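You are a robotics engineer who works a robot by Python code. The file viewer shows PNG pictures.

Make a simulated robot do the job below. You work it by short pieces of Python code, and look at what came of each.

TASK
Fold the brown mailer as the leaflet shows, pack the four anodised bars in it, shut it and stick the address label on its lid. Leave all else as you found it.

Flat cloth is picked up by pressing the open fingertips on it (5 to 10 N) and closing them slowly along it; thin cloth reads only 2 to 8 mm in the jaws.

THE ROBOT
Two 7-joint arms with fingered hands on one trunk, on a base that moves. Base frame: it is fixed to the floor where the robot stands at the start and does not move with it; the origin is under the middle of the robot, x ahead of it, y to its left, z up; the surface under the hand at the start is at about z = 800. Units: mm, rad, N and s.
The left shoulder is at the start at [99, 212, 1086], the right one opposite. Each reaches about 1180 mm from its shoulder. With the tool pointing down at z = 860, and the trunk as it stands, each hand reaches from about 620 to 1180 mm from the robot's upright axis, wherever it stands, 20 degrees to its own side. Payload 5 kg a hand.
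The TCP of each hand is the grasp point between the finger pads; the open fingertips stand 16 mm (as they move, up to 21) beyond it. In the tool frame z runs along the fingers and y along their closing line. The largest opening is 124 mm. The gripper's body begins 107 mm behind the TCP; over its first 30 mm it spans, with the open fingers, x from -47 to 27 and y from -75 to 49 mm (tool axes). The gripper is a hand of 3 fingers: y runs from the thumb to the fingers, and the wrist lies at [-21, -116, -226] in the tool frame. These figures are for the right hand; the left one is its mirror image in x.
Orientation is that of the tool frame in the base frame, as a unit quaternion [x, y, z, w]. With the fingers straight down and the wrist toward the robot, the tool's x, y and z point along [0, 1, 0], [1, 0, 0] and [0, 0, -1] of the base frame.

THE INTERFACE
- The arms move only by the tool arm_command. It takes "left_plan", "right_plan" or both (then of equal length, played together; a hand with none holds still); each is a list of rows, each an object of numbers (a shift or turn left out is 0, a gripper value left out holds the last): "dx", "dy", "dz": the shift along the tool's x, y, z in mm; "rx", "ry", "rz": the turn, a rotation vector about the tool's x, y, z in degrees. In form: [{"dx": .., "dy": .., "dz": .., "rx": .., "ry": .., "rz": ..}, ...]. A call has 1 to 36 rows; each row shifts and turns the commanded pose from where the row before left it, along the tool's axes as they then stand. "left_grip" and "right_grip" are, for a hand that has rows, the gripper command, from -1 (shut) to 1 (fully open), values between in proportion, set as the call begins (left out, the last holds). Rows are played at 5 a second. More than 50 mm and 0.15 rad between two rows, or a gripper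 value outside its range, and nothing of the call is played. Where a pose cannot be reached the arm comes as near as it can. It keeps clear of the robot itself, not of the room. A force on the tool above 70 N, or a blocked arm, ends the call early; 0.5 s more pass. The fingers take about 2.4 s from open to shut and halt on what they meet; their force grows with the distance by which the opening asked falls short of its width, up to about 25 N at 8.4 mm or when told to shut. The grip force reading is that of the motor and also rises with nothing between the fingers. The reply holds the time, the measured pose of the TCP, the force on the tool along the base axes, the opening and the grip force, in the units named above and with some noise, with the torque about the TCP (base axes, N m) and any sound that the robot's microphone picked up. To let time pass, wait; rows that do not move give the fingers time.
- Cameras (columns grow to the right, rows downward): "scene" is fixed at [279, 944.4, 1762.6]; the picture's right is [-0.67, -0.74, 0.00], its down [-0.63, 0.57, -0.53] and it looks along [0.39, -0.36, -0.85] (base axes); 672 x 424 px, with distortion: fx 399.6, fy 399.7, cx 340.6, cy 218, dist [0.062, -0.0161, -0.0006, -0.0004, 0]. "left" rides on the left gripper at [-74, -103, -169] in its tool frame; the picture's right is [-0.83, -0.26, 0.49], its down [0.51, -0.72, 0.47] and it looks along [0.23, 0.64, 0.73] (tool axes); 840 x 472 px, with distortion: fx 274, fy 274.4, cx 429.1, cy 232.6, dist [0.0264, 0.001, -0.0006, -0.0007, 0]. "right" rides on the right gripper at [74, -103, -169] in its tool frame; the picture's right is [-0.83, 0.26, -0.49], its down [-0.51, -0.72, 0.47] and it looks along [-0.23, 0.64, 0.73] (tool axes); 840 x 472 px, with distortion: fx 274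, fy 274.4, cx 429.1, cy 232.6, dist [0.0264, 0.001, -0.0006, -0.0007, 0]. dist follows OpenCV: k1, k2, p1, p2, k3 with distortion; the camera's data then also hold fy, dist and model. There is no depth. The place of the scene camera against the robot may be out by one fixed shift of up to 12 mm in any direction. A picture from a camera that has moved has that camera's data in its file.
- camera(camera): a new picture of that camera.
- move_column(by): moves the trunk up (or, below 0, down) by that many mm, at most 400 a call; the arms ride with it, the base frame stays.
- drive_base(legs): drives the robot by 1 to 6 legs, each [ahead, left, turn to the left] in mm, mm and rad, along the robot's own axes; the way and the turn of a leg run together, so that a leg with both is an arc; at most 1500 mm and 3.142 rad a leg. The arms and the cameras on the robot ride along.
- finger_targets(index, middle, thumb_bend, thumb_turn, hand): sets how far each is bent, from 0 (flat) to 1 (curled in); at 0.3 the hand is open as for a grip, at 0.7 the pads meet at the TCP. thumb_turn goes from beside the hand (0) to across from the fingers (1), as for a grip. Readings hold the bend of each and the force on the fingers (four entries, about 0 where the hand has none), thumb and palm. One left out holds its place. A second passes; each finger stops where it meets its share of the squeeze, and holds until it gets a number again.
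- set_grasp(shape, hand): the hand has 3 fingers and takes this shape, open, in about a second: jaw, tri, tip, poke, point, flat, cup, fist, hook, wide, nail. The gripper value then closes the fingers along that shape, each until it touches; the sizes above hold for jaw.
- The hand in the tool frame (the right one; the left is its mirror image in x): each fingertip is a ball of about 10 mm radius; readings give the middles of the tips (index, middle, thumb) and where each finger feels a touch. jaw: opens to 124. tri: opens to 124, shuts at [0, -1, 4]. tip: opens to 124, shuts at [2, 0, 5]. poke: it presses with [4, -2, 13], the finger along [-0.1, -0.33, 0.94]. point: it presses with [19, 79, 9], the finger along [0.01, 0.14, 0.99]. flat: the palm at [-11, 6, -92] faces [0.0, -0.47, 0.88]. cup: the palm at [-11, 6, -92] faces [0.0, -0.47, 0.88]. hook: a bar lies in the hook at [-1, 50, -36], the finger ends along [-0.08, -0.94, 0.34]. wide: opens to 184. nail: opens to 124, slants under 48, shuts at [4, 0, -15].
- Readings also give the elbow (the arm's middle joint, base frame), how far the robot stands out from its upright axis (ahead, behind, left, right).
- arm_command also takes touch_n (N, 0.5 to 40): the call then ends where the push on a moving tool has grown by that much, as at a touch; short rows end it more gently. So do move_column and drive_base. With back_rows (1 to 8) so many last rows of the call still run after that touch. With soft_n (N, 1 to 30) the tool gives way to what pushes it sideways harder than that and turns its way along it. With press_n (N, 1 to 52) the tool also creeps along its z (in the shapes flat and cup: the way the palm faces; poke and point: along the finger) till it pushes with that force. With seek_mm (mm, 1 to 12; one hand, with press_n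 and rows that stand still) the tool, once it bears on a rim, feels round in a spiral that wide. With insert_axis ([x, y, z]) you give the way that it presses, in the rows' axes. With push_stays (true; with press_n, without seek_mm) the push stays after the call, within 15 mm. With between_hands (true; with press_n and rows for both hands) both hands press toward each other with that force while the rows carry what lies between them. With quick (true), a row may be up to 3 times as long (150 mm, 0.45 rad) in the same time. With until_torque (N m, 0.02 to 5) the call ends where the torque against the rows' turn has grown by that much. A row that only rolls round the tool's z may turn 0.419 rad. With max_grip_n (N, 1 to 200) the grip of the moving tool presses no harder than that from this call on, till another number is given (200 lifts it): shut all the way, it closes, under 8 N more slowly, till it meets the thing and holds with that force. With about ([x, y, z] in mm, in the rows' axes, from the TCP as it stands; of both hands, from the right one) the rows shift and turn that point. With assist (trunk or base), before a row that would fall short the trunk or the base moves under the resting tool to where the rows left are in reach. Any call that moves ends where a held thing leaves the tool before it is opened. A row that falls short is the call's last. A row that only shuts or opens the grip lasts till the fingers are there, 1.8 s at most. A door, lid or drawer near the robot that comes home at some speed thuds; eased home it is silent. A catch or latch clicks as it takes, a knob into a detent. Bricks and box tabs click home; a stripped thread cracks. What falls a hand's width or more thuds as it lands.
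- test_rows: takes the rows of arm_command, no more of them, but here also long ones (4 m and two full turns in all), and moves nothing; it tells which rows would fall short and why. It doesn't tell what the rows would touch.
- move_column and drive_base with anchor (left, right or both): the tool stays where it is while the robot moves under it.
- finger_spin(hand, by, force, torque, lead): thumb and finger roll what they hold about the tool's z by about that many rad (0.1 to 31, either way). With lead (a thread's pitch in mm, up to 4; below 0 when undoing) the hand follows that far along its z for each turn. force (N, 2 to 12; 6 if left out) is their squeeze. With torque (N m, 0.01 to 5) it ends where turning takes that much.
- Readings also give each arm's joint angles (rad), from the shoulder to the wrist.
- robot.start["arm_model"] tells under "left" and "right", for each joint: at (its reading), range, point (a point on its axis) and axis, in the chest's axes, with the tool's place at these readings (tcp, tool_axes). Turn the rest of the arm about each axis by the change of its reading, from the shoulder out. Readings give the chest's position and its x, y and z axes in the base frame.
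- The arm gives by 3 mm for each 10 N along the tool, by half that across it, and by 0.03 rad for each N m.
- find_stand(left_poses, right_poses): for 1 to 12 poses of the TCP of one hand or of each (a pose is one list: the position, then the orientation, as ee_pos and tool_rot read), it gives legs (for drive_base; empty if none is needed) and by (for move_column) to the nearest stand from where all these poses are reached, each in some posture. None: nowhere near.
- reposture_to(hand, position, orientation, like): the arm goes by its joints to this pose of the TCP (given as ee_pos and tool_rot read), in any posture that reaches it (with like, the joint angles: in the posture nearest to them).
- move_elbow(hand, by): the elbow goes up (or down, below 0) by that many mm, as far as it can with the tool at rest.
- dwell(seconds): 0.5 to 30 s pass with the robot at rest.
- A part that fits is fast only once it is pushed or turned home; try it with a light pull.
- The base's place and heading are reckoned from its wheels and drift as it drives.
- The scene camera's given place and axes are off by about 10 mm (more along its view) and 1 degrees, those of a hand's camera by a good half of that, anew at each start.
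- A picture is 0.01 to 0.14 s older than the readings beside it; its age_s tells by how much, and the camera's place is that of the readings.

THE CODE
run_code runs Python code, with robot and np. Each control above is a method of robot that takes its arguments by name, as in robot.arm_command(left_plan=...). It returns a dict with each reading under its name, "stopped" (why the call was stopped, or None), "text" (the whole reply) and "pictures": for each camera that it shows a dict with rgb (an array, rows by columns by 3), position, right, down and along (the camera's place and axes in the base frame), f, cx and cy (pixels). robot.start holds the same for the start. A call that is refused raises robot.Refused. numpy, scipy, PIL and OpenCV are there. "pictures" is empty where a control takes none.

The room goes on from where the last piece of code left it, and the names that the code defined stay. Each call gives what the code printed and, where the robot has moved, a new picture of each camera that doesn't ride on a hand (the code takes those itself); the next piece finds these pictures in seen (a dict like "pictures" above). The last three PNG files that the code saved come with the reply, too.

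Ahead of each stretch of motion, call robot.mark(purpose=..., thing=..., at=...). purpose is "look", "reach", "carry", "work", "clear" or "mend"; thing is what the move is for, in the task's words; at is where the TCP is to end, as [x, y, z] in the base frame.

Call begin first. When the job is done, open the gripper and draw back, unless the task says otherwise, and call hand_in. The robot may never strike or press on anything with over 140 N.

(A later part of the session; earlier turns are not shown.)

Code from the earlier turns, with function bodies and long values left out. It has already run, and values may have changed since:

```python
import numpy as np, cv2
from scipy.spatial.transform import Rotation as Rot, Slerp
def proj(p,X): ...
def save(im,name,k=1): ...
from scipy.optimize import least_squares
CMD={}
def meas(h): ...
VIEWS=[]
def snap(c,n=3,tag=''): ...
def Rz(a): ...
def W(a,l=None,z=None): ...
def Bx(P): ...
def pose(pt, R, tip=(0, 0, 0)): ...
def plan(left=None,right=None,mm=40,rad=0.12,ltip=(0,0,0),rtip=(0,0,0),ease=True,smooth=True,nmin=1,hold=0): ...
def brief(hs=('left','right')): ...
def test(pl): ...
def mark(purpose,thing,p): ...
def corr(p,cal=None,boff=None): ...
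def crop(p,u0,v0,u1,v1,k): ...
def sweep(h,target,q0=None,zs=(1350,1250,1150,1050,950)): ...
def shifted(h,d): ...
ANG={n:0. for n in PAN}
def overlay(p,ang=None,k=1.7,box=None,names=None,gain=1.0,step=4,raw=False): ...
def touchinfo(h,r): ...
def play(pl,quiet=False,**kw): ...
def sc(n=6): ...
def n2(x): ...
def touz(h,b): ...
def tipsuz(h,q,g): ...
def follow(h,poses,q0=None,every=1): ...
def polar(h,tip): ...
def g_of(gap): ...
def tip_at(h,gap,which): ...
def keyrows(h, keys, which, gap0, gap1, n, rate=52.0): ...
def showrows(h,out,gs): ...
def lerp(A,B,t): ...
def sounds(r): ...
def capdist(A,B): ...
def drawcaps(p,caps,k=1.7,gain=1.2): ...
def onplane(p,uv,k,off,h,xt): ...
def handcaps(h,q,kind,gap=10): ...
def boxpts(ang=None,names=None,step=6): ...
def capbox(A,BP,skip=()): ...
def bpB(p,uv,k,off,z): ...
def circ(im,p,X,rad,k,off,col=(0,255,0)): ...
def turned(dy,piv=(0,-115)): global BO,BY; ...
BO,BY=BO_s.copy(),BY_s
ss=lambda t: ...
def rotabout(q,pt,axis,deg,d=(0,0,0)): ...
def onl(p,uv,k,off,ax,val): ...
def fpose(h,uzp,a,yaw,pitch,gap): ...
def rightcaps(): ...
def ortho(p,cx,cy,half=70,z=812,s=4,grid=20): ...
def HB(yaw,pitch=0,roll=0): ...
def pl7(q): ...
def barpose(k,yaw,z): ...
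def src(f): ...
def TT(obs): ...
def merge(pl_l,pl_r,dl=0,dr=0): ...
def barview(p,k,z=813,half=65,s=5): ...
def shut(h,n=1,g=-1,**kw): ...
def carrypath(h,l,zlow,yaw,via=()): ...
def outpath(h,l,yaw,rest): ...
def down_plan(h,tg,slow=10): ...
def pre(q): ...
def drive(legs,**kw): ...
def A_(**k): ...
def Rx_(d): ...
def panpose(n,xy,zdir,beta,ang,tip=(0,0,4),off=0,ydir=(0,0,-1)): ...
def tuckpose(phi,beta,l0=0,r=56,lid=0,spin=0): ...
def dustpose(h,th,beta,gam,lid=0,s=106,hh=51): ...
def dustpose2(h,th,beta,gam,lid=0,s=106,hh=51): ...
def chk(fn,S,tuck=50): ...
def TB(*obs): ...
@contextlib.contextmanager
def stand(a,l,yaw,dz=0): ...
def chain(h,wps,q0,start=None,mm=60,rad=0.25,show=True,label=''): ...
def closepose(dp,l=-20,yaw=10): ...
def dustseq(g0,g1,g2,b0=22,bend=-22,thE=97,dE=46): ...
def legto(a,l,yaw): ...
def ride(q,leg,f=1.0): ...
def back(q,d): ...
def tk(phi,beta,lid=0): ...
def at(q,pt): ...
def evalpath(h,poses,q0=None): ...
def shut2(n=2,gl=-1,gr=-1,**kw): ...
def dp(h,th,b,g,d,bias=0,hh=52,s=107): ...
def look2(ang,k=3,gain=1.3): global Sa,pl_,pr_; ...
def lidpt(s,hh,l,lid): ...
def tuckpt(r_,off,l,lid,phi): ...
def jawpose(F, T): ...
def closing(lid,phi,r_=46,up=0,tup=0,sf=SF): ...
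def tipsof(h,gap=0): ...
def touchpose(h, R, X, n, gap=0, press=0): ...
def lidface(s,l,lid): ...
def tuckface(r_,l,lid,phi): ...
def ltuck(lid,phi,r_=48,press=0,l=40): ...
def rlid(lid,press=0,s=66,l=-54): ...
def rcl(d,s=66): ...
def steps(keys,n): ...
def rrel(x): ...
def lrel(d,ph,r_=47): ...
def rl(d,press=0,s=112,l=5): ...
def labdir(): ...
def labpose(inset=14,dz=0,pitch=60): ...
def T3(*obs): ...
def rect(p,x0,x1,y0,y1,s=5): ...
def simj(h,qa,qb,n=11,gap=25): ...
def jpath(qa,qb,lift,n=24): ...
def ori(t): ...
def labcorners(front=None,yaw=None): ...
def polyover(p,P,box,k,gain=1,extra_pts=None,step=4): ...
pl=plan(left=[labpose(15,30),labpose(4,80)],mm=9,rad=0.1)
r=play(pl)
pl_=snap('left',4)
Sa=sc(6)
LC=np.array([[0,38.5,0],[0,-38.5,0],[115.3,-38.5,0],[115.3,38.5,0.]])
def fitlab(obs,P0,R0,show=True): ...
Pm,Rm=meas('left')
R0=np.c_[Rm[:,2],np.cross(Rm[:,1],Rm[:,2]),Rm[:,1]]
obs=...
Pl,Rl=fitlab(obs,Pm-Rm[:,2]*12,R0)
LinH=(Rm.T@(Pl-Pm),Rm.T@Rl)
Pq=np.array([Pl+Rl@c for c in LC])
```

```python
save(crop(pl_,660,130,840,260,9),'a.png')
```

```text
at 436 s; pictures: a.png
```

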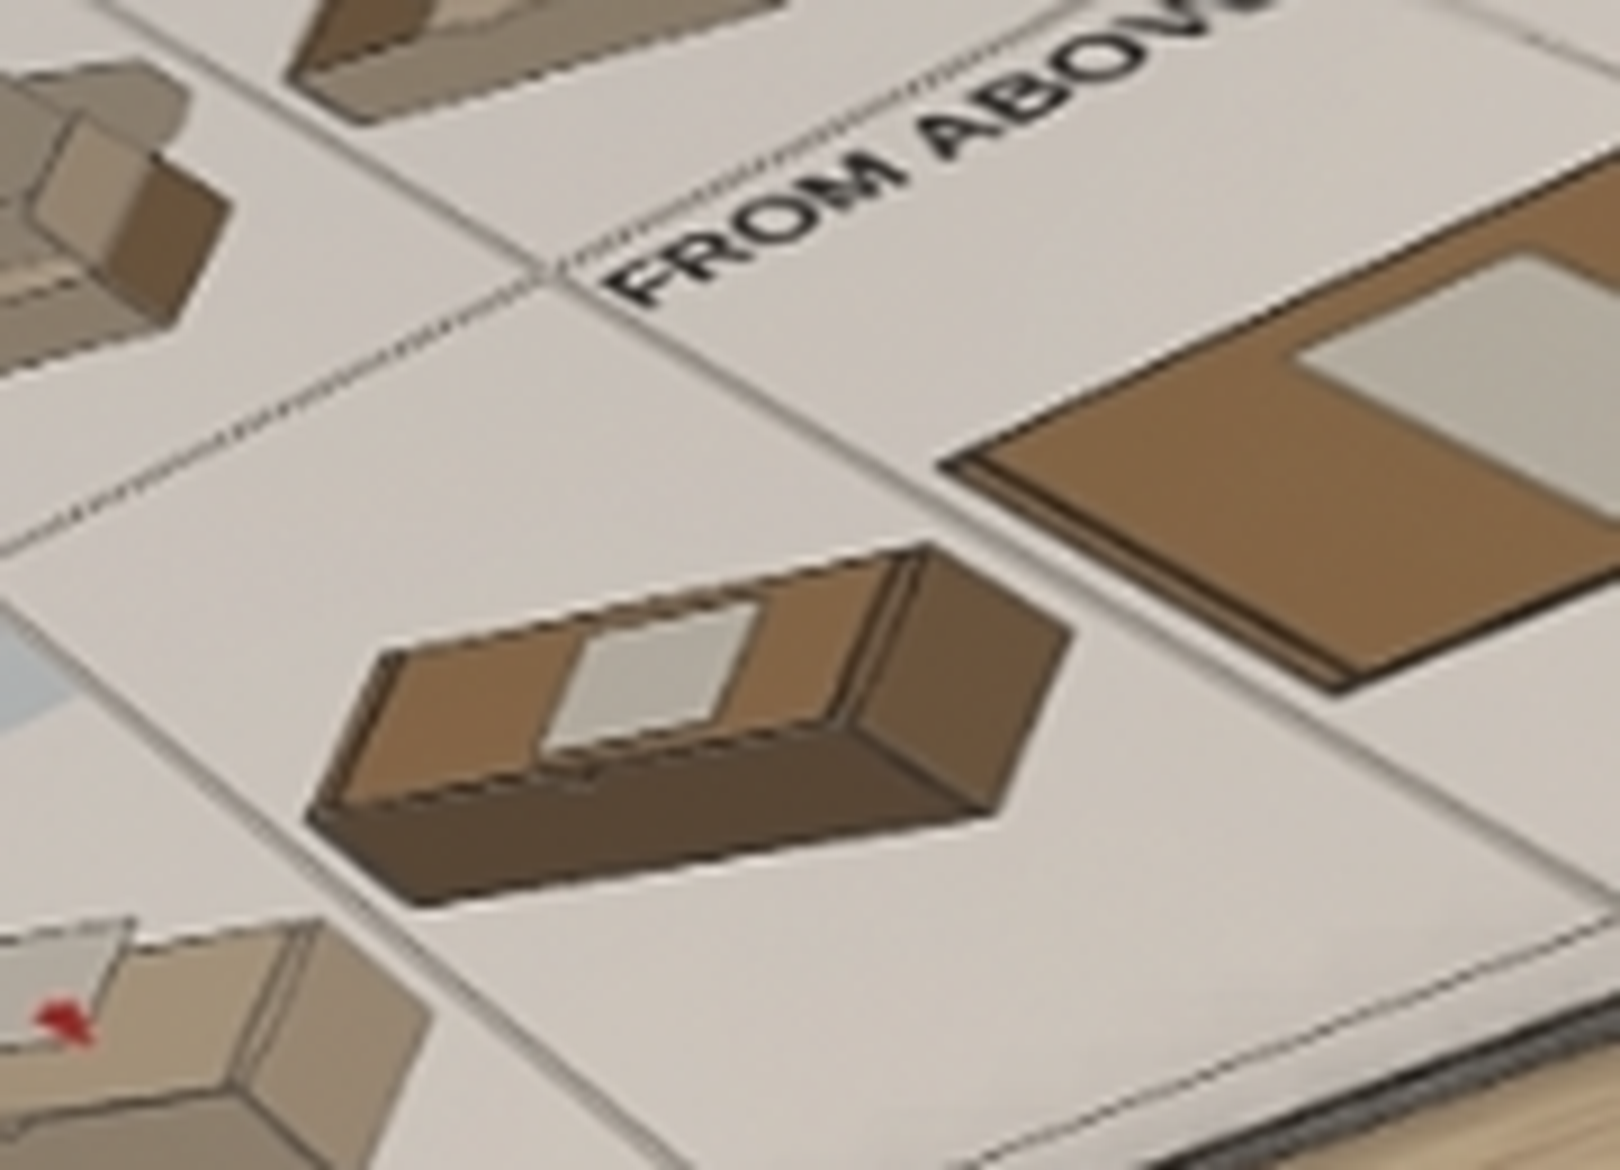

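```python
cand=[p for p in VIEWS if p.get('cam')=='left'][-4:]
save(crop(cand[0],690,120,820,200,12),'a.png'); pv=cand[0]
```

```text
at 436 s; pictures: a.png
```

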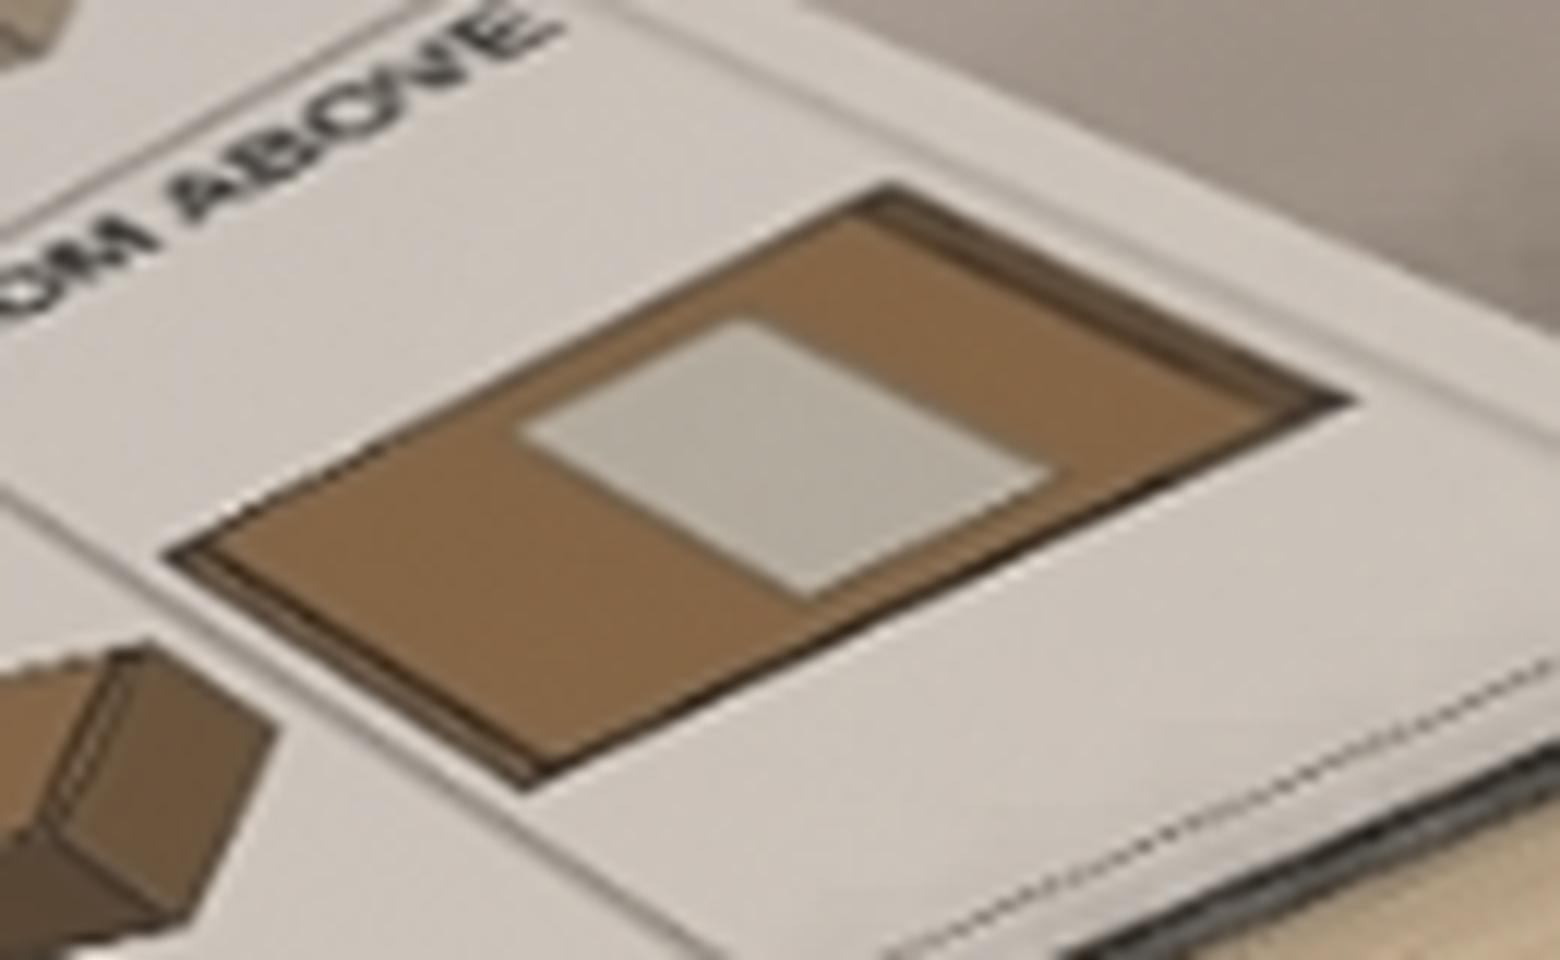

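```python
import cv2
K=np.array([[274,0,429.1],[0,274.4,232.6],[0,0,1]]); Dd=np.array([0.0264,0.001,-0.0006,-0.0007,0])
def und(uv): 
    u=np.array(uv,float)/12-0.5+np.array([690,120]); return cv2.undistortPoints(u.reshape(-1,1,2),K,Dd).reshape(-1,2)
src=und([(165,555),(892,183),(1352,400),(524,791)])
dst=np.array([(77.5,119),(77.5,-119),(-77.5,-119),(-77.5,119)])
Hh,_=cv2.findHomography(src,dst)
lab=cv2.perspectiveTransform(und([(508,432),(744,310),(1064,470),(808,604)]).reshape(-1,1,2),Hh).reshape(-1,2)
print(lab.round(1),lab.mean(0).round(1))
for s in (19,76.5,134): print(s,[np.round(x,2) for x in lidface(s,-21,ANG['lid'])])
print('right now',Bx(meas('right')[0]).round(1),(Rz(-BY)@meas('right')[1]).round(2))
print([Bx(meas('right')[0]+meas('right')[1]@np.array(t)).round(1) for t in tipsof('right',26)])
```

```text
[[ 57.1  18.3]
 [ 58.  -57.6]
 [-55.4 -59.1]
 [-59.5  18.2]] [  0. -20.]
19 [array([ 61.73, -21.  ,  83.21]), array([-0.04,  0.  ,  1.  ])]
76.5 [array([  4.27, -21.  ,  81.15]), array([-0.04,  0.  ,  1.  ])]
134 [array([-53.19, -21.  ,  79.09]), array([-0.04,  0.  ,  1.  ])]
right now [ 65.1 -23.2 164.7] [[-1.   -0.03 -0.02]
 [-0.04  0.93  0.38]
 [ 0.01  0.38 -0.93]]
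[array([ 55.7,  -0.2, 169.4]), array([ 80.2,   0.9, 168.7]), array([ 65.7, -43.2, 152.2])]
at 436 s; pictures: none, as the robot has not moved
```

```python
LT=np.array([61.7,-20.5,83.4])   # far edge centre of the label on the lid (box frame)
def handfor(theta,far=LT,yaw=0,roll=0,L=None):
    L=L or LinH
    Rl=Rz(BY+np.radians(yaw))@Rot.from_euler('y',theta,degrees=True).as_matrix()@Rot.from_euler('x',roll,degrees=True).as_matrix()
    Pl=W(np.array(far,float))-Rl[:,0]*115.3
    Rh=Rl@L[1].T; return (Pl-Rh@L[0],Rh)
def segd(P,a,b):
    t=np.clip(((P-a)@(b-a))/max(1e-9,(b-a)@(b-a)),0,1); return np.linalg.norm(P-(a+t[:,None]*(b-a)),axis=1)
wall=W(np.array([[-81,l,83] for l in range(-116,117,4)],float))
edge=np.array([[807+(510-807)*t,-309+(377+309)*t,800] for t in np.linspace(0,1,120)])
for th in (16,18,20,22,25):
    q=handfor(th); out=[]
    for gap in (0,20):
        caps=handcaps('left',q,'jaw',gap); out.append((round(min(segd(wall,a,b).min()-r for a,b,r in caps),1),round(min(segd(edge,a,b).min()-r for a,b,r in caps),1)))
    print(th,Bx(q[0]).round(1),'wall/table clearance gap0,20',out)
q=handfor(22)
sweep('left',q,[1.7,0.55,-1.9,2.17,2.47,1.7,-1.33],zs=(1150,1100,1050,1000,950))
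```

```text
16 [-37.7 -20.5 111.1] wall/table clearance gap0,20 [(np.float64(-3.7), np.float64(58.5)), (np.float64(-9.0), np.float64(58.5))]
18 [-36.7 -20.5 114.5] wall/table clearance gap0,20 [(np.float64(1.1), np.float64(65.6)), (np.float64(-4.5), np.float64(65.6))]
20 [-35.6 -20.5 117.9] wall/table clearance gap0,20 [(np.float64(6.0), np.float64(72.7)), (np.float64(0.3), np.float64(72.7))]
22 [-34.3 -20.5 121.3] wall/table clearance gap0,20 [(np.float64(11.0), np.float64(80.2)), (np.float64(5.3), np.float64(80.2))]
25 [-32.2 -20.5 126.3] wall/table clearance gap0,20 [(np.float64(18.4), np.float64(92.2)), (np.float64(12.7), np.float64(92.2))]
   1150 [ 1.98  0.37 -2.28  2.1   2.52  2.01 -0.97] err 3.5 margin 0.00 elbow [-217.  350.  337.]
   1100 [ 1.89  0.42 -2.18  2.09  2.43  1.95 -1.07] err 0.0 margin 0.05 elbow [-234.  371.  300.]
   1050 [ 1.75  0.5  -2.02  2.09  2.32  1.85 -1.19] err 0.0 margin 0.16 elbow [-264.  398.  250.]
   1000 [ 1.6   0.55 -1.85  2.09  2.22  1.73 -1.28] err 0.0 margin 0.27 elbow [-300.  415.  200.]
   950 [ 1.44  0.57 -1.67  2.09  2.13  1.61 -1.37] err 0.0 margin 0.40 elbow [-340.  423.  150.]
at 436 s; pictures: none, as the robot has not moved
```

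```python
prePl=handfor(22,LT+np.array([-10,0,20]))
def ol(t): return lerp(CMD['left'],prePl,t)[1]
wps=[(W(-170,790,180),ol(0.12)),(W(-125,480,190),ol(0.45)),(W(-75,170,175),ol(0.8)),prePl]
plC=plan(left=wps,mm=40,rad=0.1); print(len(plC['left']))
qe=follow('left',plC['left']+[handfor(22),shifted_pose] if False else plC['left']+[handfor(22)],every=3)
for q in plC['left'][::2]:
    cs=np.array([Bx(q[0]+q[1]@(LinH[0]+LinH[1]@c)) for c in LC]); i=cs[:,2].argmin(); print(cs[i].round().tolist(),end=' ')
print()
pl2={'left':plC['left']+[lerp(prePl,handfor(22),t) for t in (0.5,1)]+[(handfor(22)[0]+W(-a_,0,dz)-W(0,0,0),handfor(22)[1]) for a_,dz in ((25,3),(50,12),(70,40))]}
test(pl2)
```

```text
26
   0 [-0.49  1.3   0.69  1.35  0.99  0.54  0.48] err 0.0 margin 0.67 elbow [-764.  630.  328.] wrist [-416.  856.  172.]
   3 [-0.41  1.1   0.77  1.68  1.02  0.32  0.26] err 0.0 margin 0.74 elbow [-827.  596.  270.] wrist [-422.  755.  187.]
   6 [-0.12  0.85  0.69  1.94  1.    0.04  0.05] err 0.0 margin 0.57 elbow [-839.  530.  150.] wrist [-413.  646.  187.]
   9 [ 0.13  0.57  0.6   2.14  0.81 -0.22 -0.01] err 0.0 margin 0.37 elbow [-797.  436.   35.] wrist [-392.  537.  184.]
   12 [ 0.26  0.34  0.47  2.29  0.61 -0.36 -0.04] err 0.0 margin 0.22 elbow [-752.  337.  -32.] wrist [-373.  429.  178.]
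   15 [ 0.32  0.12  0.29  2.37  0.43 -0.4  -0.11] err 0.0 margin 0.14 elbow [-721.  230.  -64.] wrist [-355.  320.  168.]
   18 [ 0.32 -0.09  0.1   2.38  0.26 -0.36 -0.21] err 0.0 margin 0.13 elbow [-709.  125.  -67.] wrist [-335.  212.  154.]
   21 [ 0.29 -0.27 -0.1   2.31  0.13 -0.25 -0.31] err 0.0 margin 0.13 elbow [-713.   34.  -50.] wrist [-316.  104.  136.]
   24 [ 0.26 -0.4  -0.24  2.17  0.04 -0.09 -0.39] err 0.0 margin 0.01 elbow [-720.  -29.  -25.] wrist [-299.    4.  109.]
   26 [ 0.27 -0.39 -0.24  2.09 -0.15 -0.02 -0.19] err 0.0 margin 0.01 elbow [-715.  -28.  -26.] wrist [-286.  -12.   84.]
[-73.0, 878.0, 102.0] [-77.0, 808.0, 118.0] [-76.0, 729.0, 127.0] [-67.0, 651.0, 132.0] [-53.0, 573.0, 136.0] [-37.0, 495.0, 139.0] [-25.0, 417.0, 141.0] [-12.0, 338.0, 140.0] [1.0, 260.0, 138.0] [13.0, 182.0, 135.0] [26.0, 104.0, 130.0] [38.0, 27.0, 120.0] [49.0, -42.0, 107.0] 
test: every row is in reach
left fingertips at the last pose, as now bent (base frame): [[758.0, 2.0, 967.0], [753.0, 26.0, 968.0], [750.0, 7.0, 953.0]]
at 436 s; pictures: scene
```

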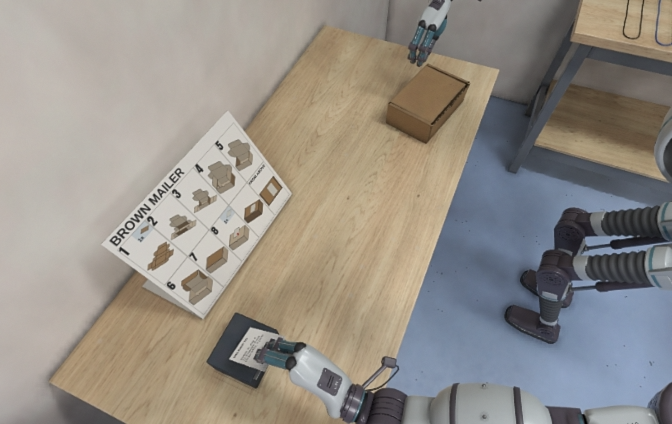

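```python
mark('carry','address label',handfor(22)[0])
r=play(plC); touchinfo('left',r)
pl_=snap('left',4); pr_=snap('right',4); Sa=sc(6)
def labnow(L=None):
    L=L or LinH; Pm,Rm=meas('left'); return Pm+Rm@L[0],Rm@L[1]
Pl,Rl=labnow(); Pq=np.array([Pl+Rl@c for c in LC]); print(np.array([Bx(p) for p in Pq]).round(1))
save(polyover(pl_,Pq,(280,170,700,472),3,1.3),'a.png'); save(polyover(pr_,Pq,(30,120,530,472),3),'b.png'); save(polyover(Sa,Pq,(380,40,500,160),8),'c.png')
```

```text
>> left_touch: [[-7.2, -0.9, 4.0], [17.1, 1.5, 3.4], [-0.5, -1.3, 2.7]]
L t=444.6 tcp[-43.7 -19.5 142.1] err[0.6 1.  0.8] 0.2deg F[-0.7  0.   0.5] gap 0.0 ff[3.4, 1.2, 0.1, 0.0, 4.6, 0.0]
   tips[[-37.9, -26.5, 148.6], [-37.5, -2.7, 147.9], [-44.3, -20.8, 134.1]] q[0.583, 0.234, -0.712, 2.143, -1.307, -0.771, 1.34] elb[-603.  265.  -60.]
  touch left 0 rel ball (box axes) [-2.1 -0.3 -7.9] at [-40.  -26.7 140.7]
  touch left 1 rel ball (box axes) [-3.2  0.3 -7.2] at [-40.7  -2.3 140.6]
  touch left 2 rel ball (box axes) [2.7 0.6 5.9] at [-41.6 -20.1 140.1]
[[-54.7  19.  147.3]
 [-54.6 -58.  147.3]
 [ 52.5 -57.8 104.5]
 [ 52.3  19.2 104.5]]
at 445 s; pictures: scene, a.png, b.png, c.png
```

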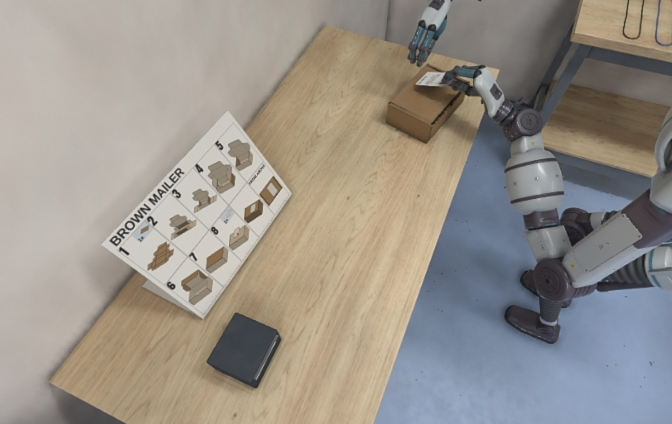

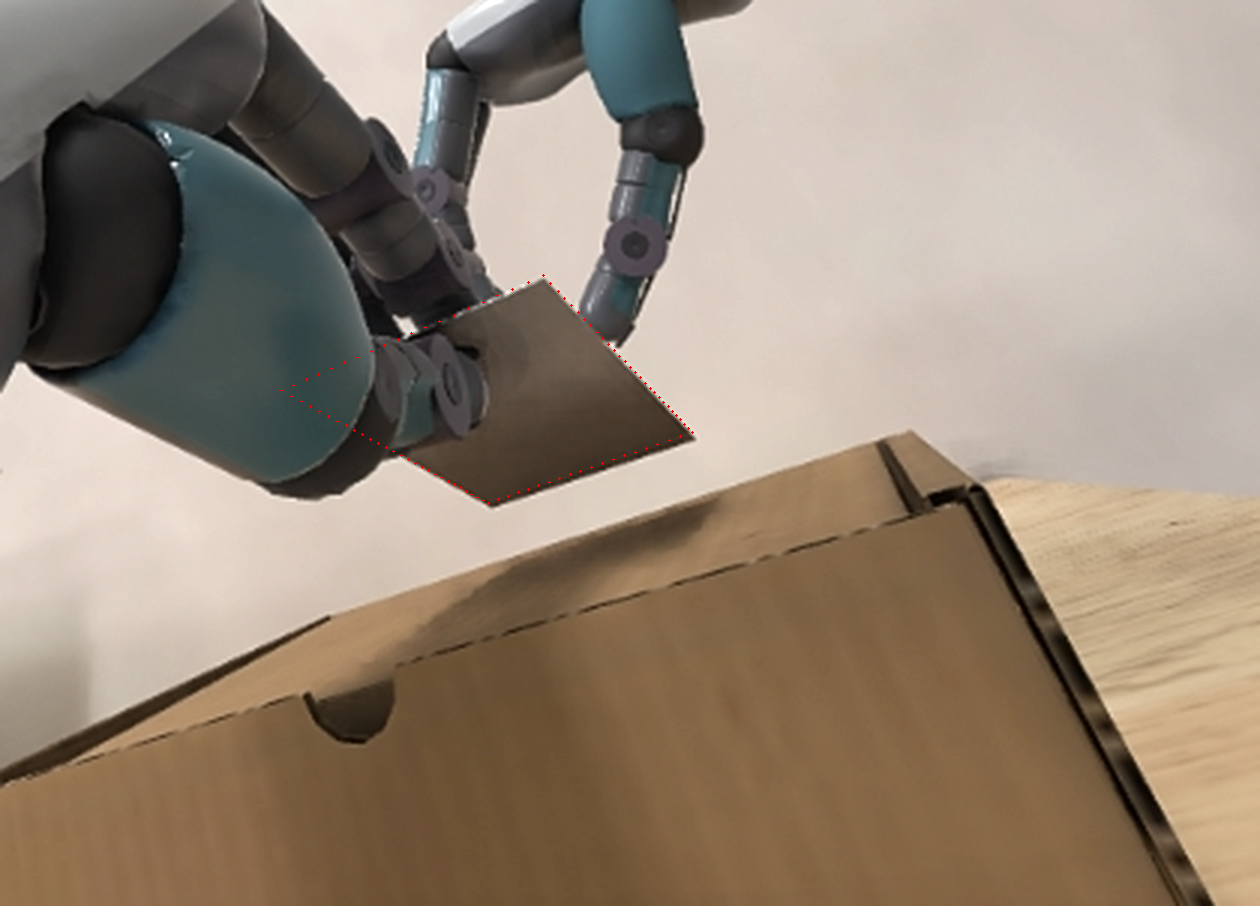

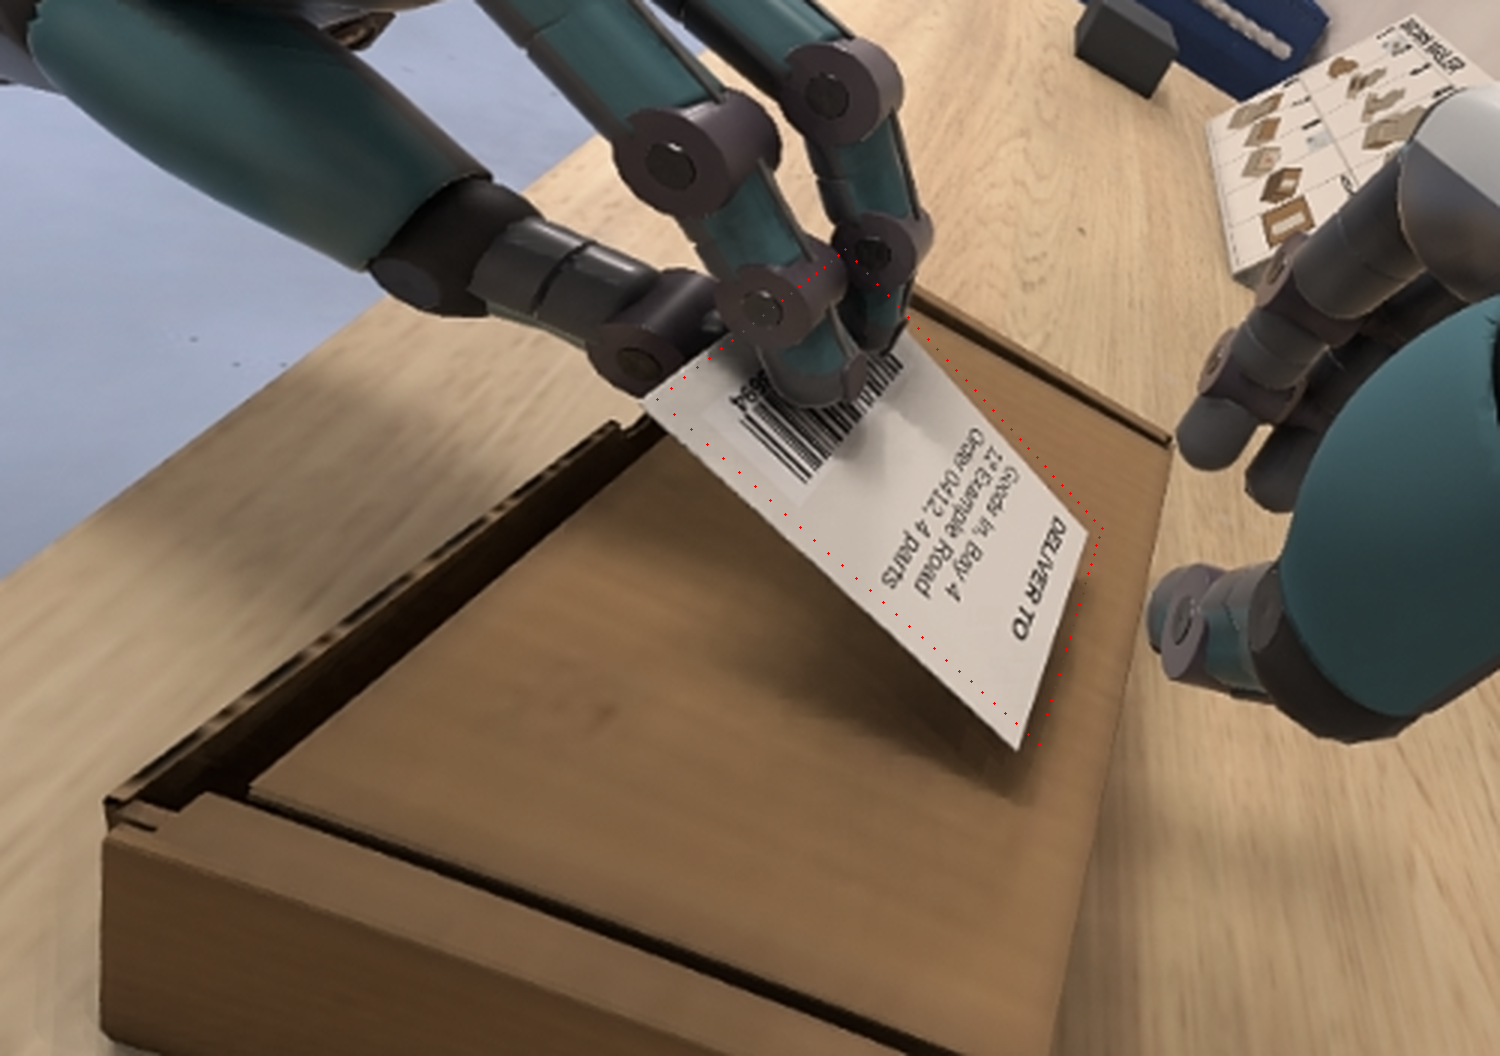

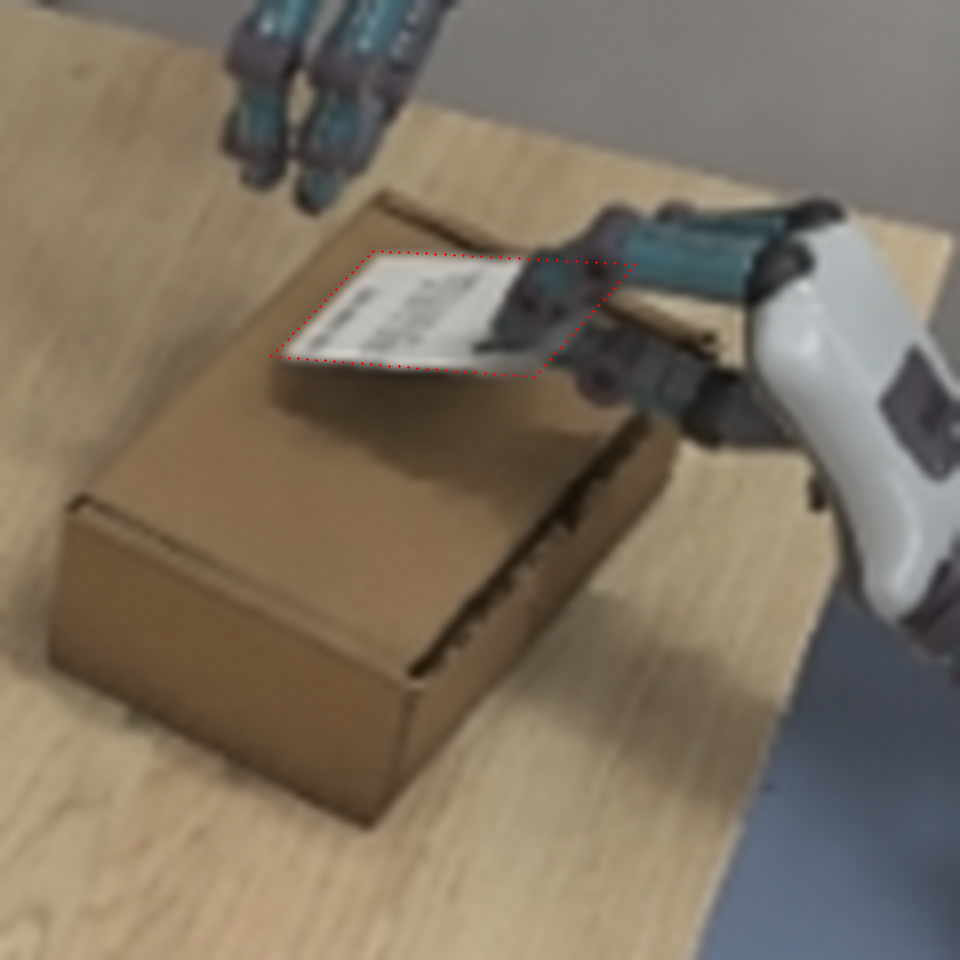

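```python
obs=[(pr_,1,(643,400),3,(30,120),1),(pr_,2,(1019,750),3,(30,120),1),(pr_,3,(1088,533),3,(30,120),1),
 (pl_,1,(545,278),3,(280,170),1),(pl_,2,(694,438),3,(280,170),1),(pl_,3,(492,507),3,(280,170),1)]
print('both'); P2,R2_=fitlab(obs,Pl,Rl)
print('right only'); fitlab(obs[:3],Pl,Rl)
print('left only'); fitlab(obs[3:],Pl,Rl)
save(overlay(pr_,ANG,k=3,box=(30,120,530,472),names=['front','lid','sideL','sideR']),'a.png')
save(overlay(pl_,ANG,k=2.5,box=(180,200,800,472),names=['front','lid','sideL','sideR']),'b.png')
```

```text
both
res [-0.6, -0.4, 0.8, -0.2, 1.0, -0.3, -0.1, -0.3, 1.3, 0.5, -0.2, 1.0]
corners box [[-56.6, 18.2, 146.7], [-56.9, -58.8, 146.4], [49.4, -59.1, 101.9], [49.8, 17.9, 102.2]]
yaw,pitch,roll (box) [-0.2 22.7  0.2]
right only
res [0.0, -0.0, 0.0, 0.0, 0.0, -0.0]
corners box [[-56.5, 18.3, 146.5], [-56.6, -58.7, 146.3], [49.3, -58.6, 100.6], [49.3, 18.4, 100.8]]
yaw,pitch,roll (box) [ 0.  23.3  0.2]
left only
res [-0.0, 0.0, 0.0, -0.0, -0.0, 0.0]
corners box [[-50.4, 19.9, 148.0], [-50.5, -57.1, 147.7], [55.6, -57.1, 102.6], [55.8, 19.9, 103.0]]
yaw,pitch,roll (box) [-0.  23.   0.3]
at 445 s; pictures: a.png, b.png
```

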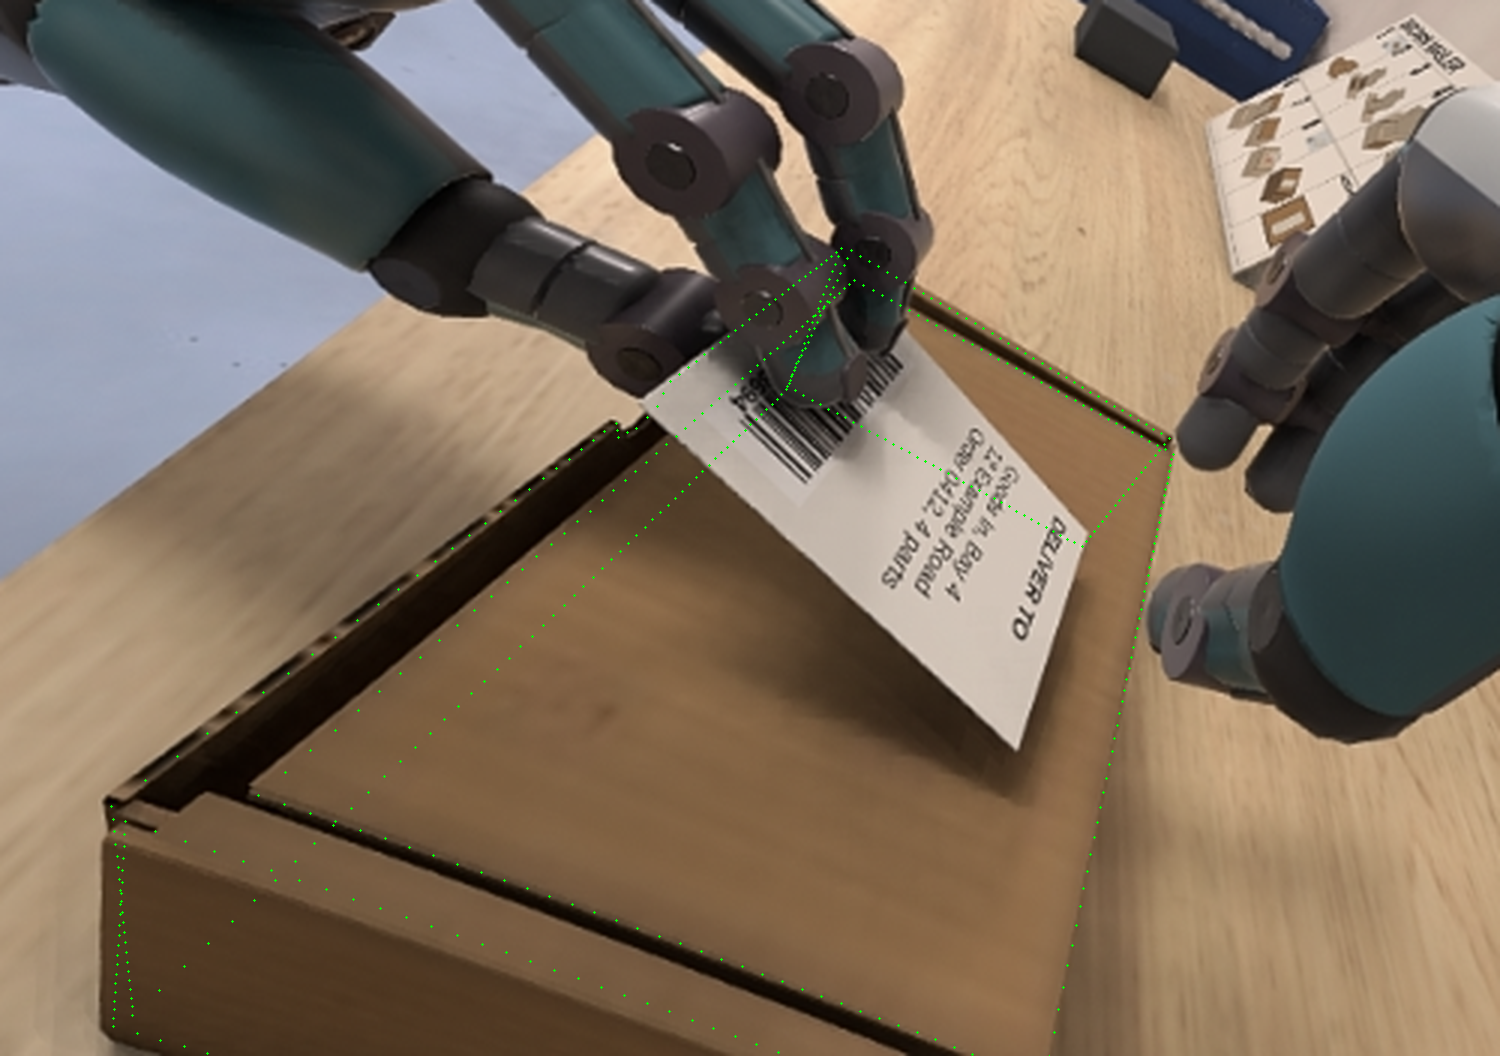

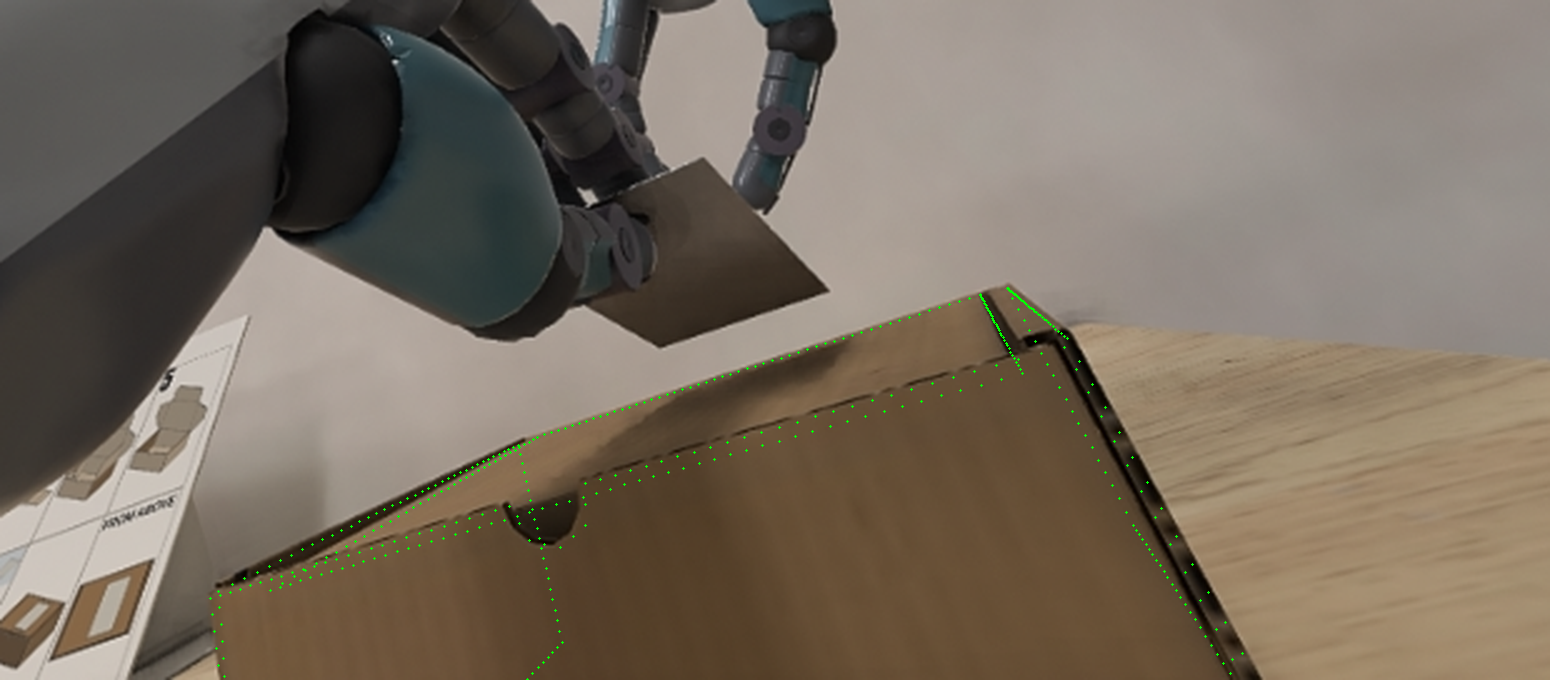

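```python
far=Bx(P2+R2_@np.array([115.3,0,0])); print(far.round(1))
d=LT-far+np.array([0,0,-1.0]); print(d.round(1))
Pm,Rm=meas('left')
tgL=(CMD['left'][0]+W(d)-W(0,0,0),CMD['left'][1])
midL=(CMD['left'][0]+W(d*np.array([0.9,1,0.45]))-W(0,0,0),CMD['left'][1])
RPn=CMD['right'][1]
pinR=pose((55.5,-0.5,112.8+9),RPn)
mark('carry','address label',tgL[0])
pl=plan(left=[midL,tgL],right=[pinR],mm=10,rad=0.1,nmin=7)
r=play(pl); touchinfo('left',r)
pl_=snap('left',4); pr_=snap('right',4)
Pl,Rl=labnow(); 
def lidtarget(): 
    return W(np.array([[ -53.2,18,79.2],[-53.2,-59,79.2],[61.7,-59,83.3],[61.7,18,83.3]]))
save(polyover(pr_,lidtarget(),(130,120,530,420),3.5),'a.png'); save(polyover(pl_,lidtarget(),(330,170,630,420),4,1.3),'b.png')
```

```text
[ 49.6 -20.6 102. ]
[ 12.1   0.1 -19.6]
  >> left_touch: [[-7.5, -1.3, 3.9], [17.8, 2.0, 3.6], [-1.4, -0.4, 2.9]]
L t=446.5 tcp[-30.8 -19.2 121.3] err[ 1.   0.7 -0.7] 0.1deg F[ 0.   0.2 -0.9] gap 0.0 ff[3.4, 1.2, 0.0, 0.0, 4.6, 0.1]
   tips[[-25.0, -26.2, 127.8], [-24.5, -2.4, 127.1], [-31.3, -20.5, 113.3]] q[0.586, 0.23, -0.703, 2.087, -1.354, -0.749, 1.41] elb[-601.  261.  -62.]
R t=446.5 tcp[ 54.3  -0.6 121.5] err[-1.2 -0.1 -0.3] 0.4deg F[-0.2 -0.5  0. ] gap 26.1 ff[0.0, 0.0, 0.1, 0.0, 0.1, 0.0]
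   tips[[45.5, 22.7, 125.8], [69.0, 23.3, 125.3], [55.4, -21.2, 108.3]] q[2.112, 0.688, -1.869, 1.506, -0.466, 0.712, 1.78] elb[-210. -499.  410.]
  touch left 0 rel ball (box axes) [-2.3 -0.6 -8.2] at [-27.3 -26.8 119.6]
  touch left 1 rel ball (box axes) [-2.9  1.1 -6.9] at [-27.4  -1.3 120.2]
  touch left 2 rel ball (box axes) [ 3.2 -0.2  6.8] at [-28.2 -20.7 120.1]
at 447 s; pictures: scene, a.png, b.png
```

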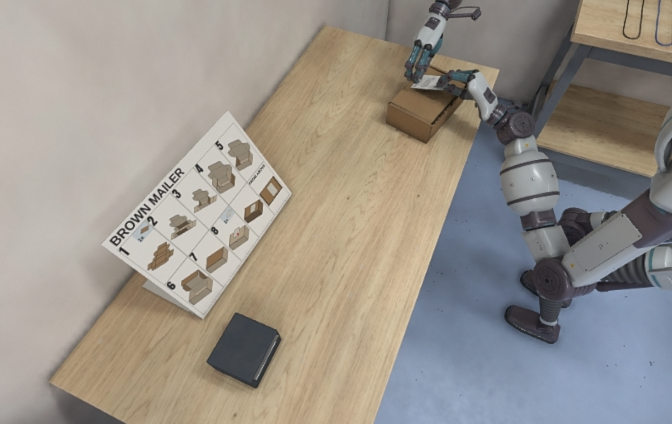

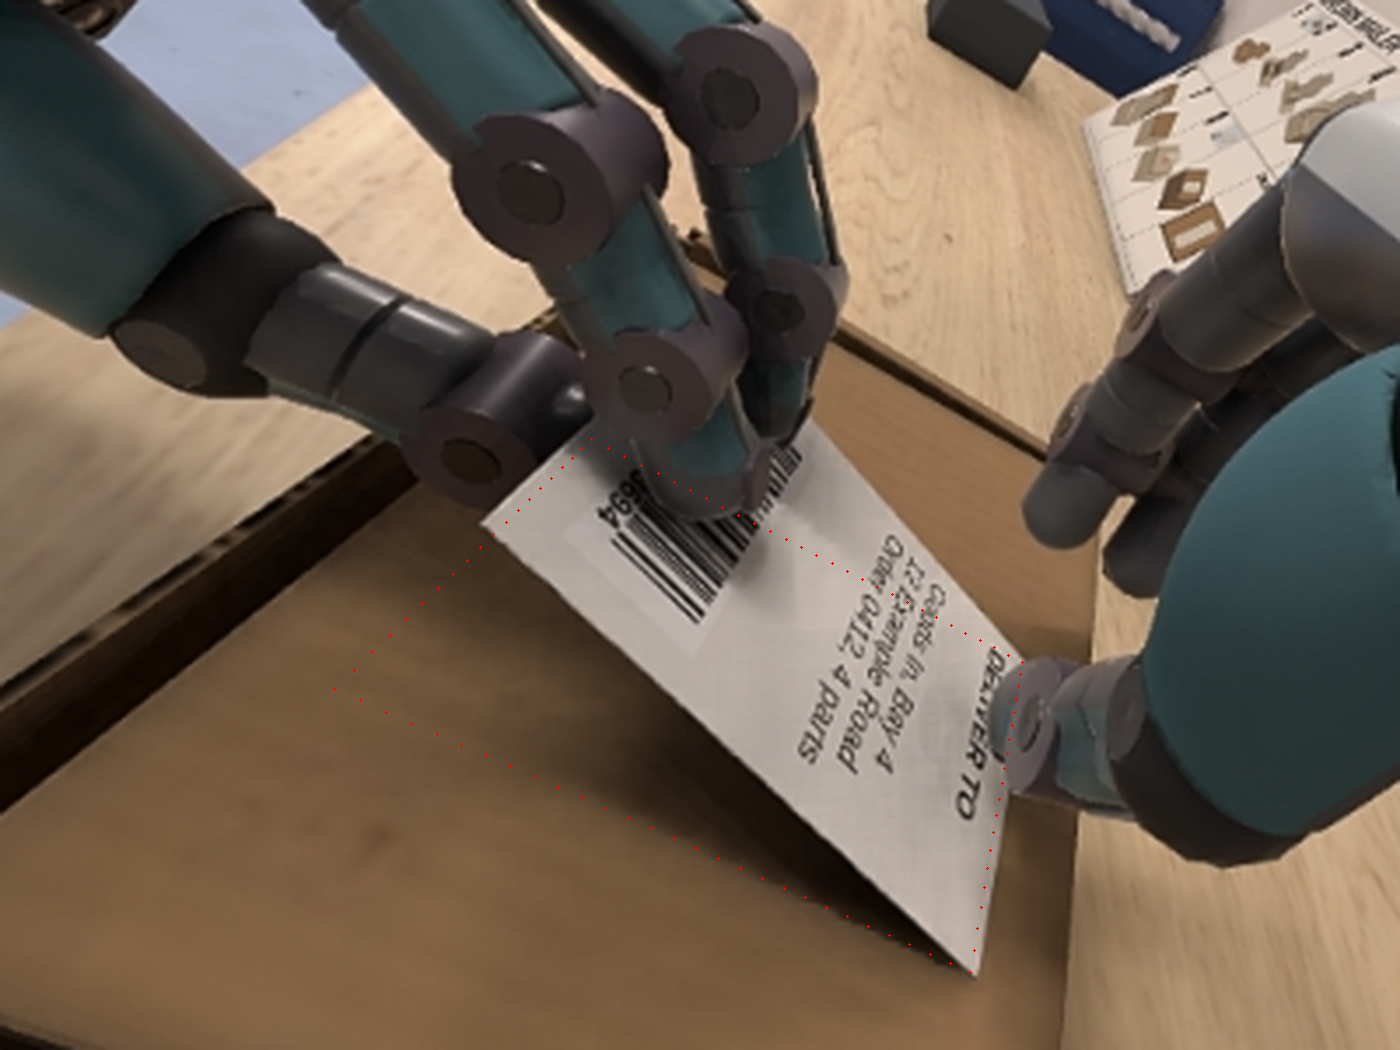

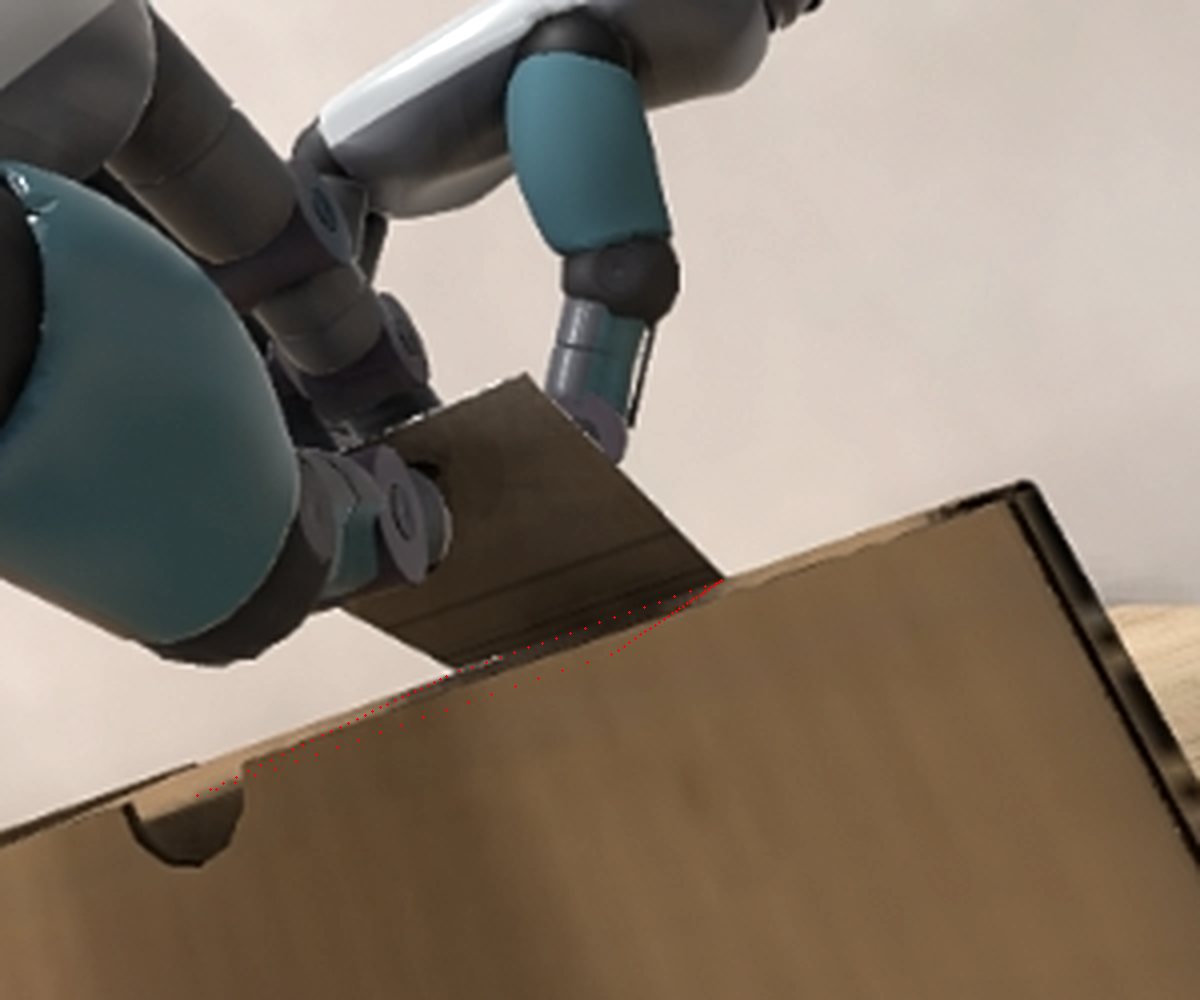

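```python
mark('work','address label',W(54,-0.5,112))
pl=plan(right=[shifted('right',(-1,0,-6))],mm=3,rad=0.1,ease=False,hold=3)
ax=[float(v) for v in CMD['right'][1].T@np.array([0,0,-1.])]
r=play(pl,press_n=3,insert_axis=ax,push_stays=True); touchinfo('right',r); touchinfo('left',r); brief(['left'])
pr_=snap('right',4); pl_=snap('left',3)
save(polyover(pr_,lidtarget(),(130,120,530,420),3.5),'a.png'); save(polyover(pl_,lidtarget(),(330,170,630,420),4,1.3),'b.png')
```

```text
  >> left_mean force: [-0.1, 0.15, -0.46] | left_touch: [[-7.2, -0.8, 4.0], [17.0, 1.9, 4.3], [-0.2, -1.2, 2.8]] | right_mean force: [0.99, -0.65, 4.25] | right_still pressing with: 3 | right_touch: [-, -, [4.5, -27.3, 16.0]]
R t=448.1 tcp[ 55.3  -1.  112.9] err[ 1.4 -0.5 -2.7] 0.2deg F[ 1.2 -0.3  4.7] gap 25.3 ff[0.0, 0.0, 0.1, 0.0, 4.9, 0.0]
   tips[[46.5, 22.3, 117.1], [70.0, 22.9, 116.7], [57.7, -20.6, 100.9]] q[2.1, 0.684, -1.869, 1.503, -0.469, 0.709, 1.773] elb[-211. -497.  402.]
  touch right 2 rel ball (box axes) [ -6.3   0.  -13. ] at [ 51.4 -20.5  87.9]
  touch left 0 rel ball (box axes) [-2.  -0.3 -7.8] at [-27.4 -26.5 120.1]
  touch left 1 rel ball (box axes) [-2.2  0.3 -7.1] at [-27.2  -2.2 120. ]
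  touch left 2 rel ball (box axes) [2.8 0.9 6. ] at [-29.  -19.6 119.4]
L t=448.1 tcp[-31.2 -19.3 121.4] err[ 0.1  0.3 -0.3] 0.1deg F[-0.7 -0.3 -0.6] gap 0.0 ff[3.2, 0.8, 0.0, 0.0, 4.6, 0.0]
   tips[[-25.4, -26.2, 127.9], [-24.9, -2.4, 127.1], [-31.8, -20.5, 113.4]] q[0.586, 0.23, -0.703, 2.087, -1.354, -0.749, 1.41] elb[-601.  261.  -62.]
at 448 s; pictures: scene, a.png, b.png
```

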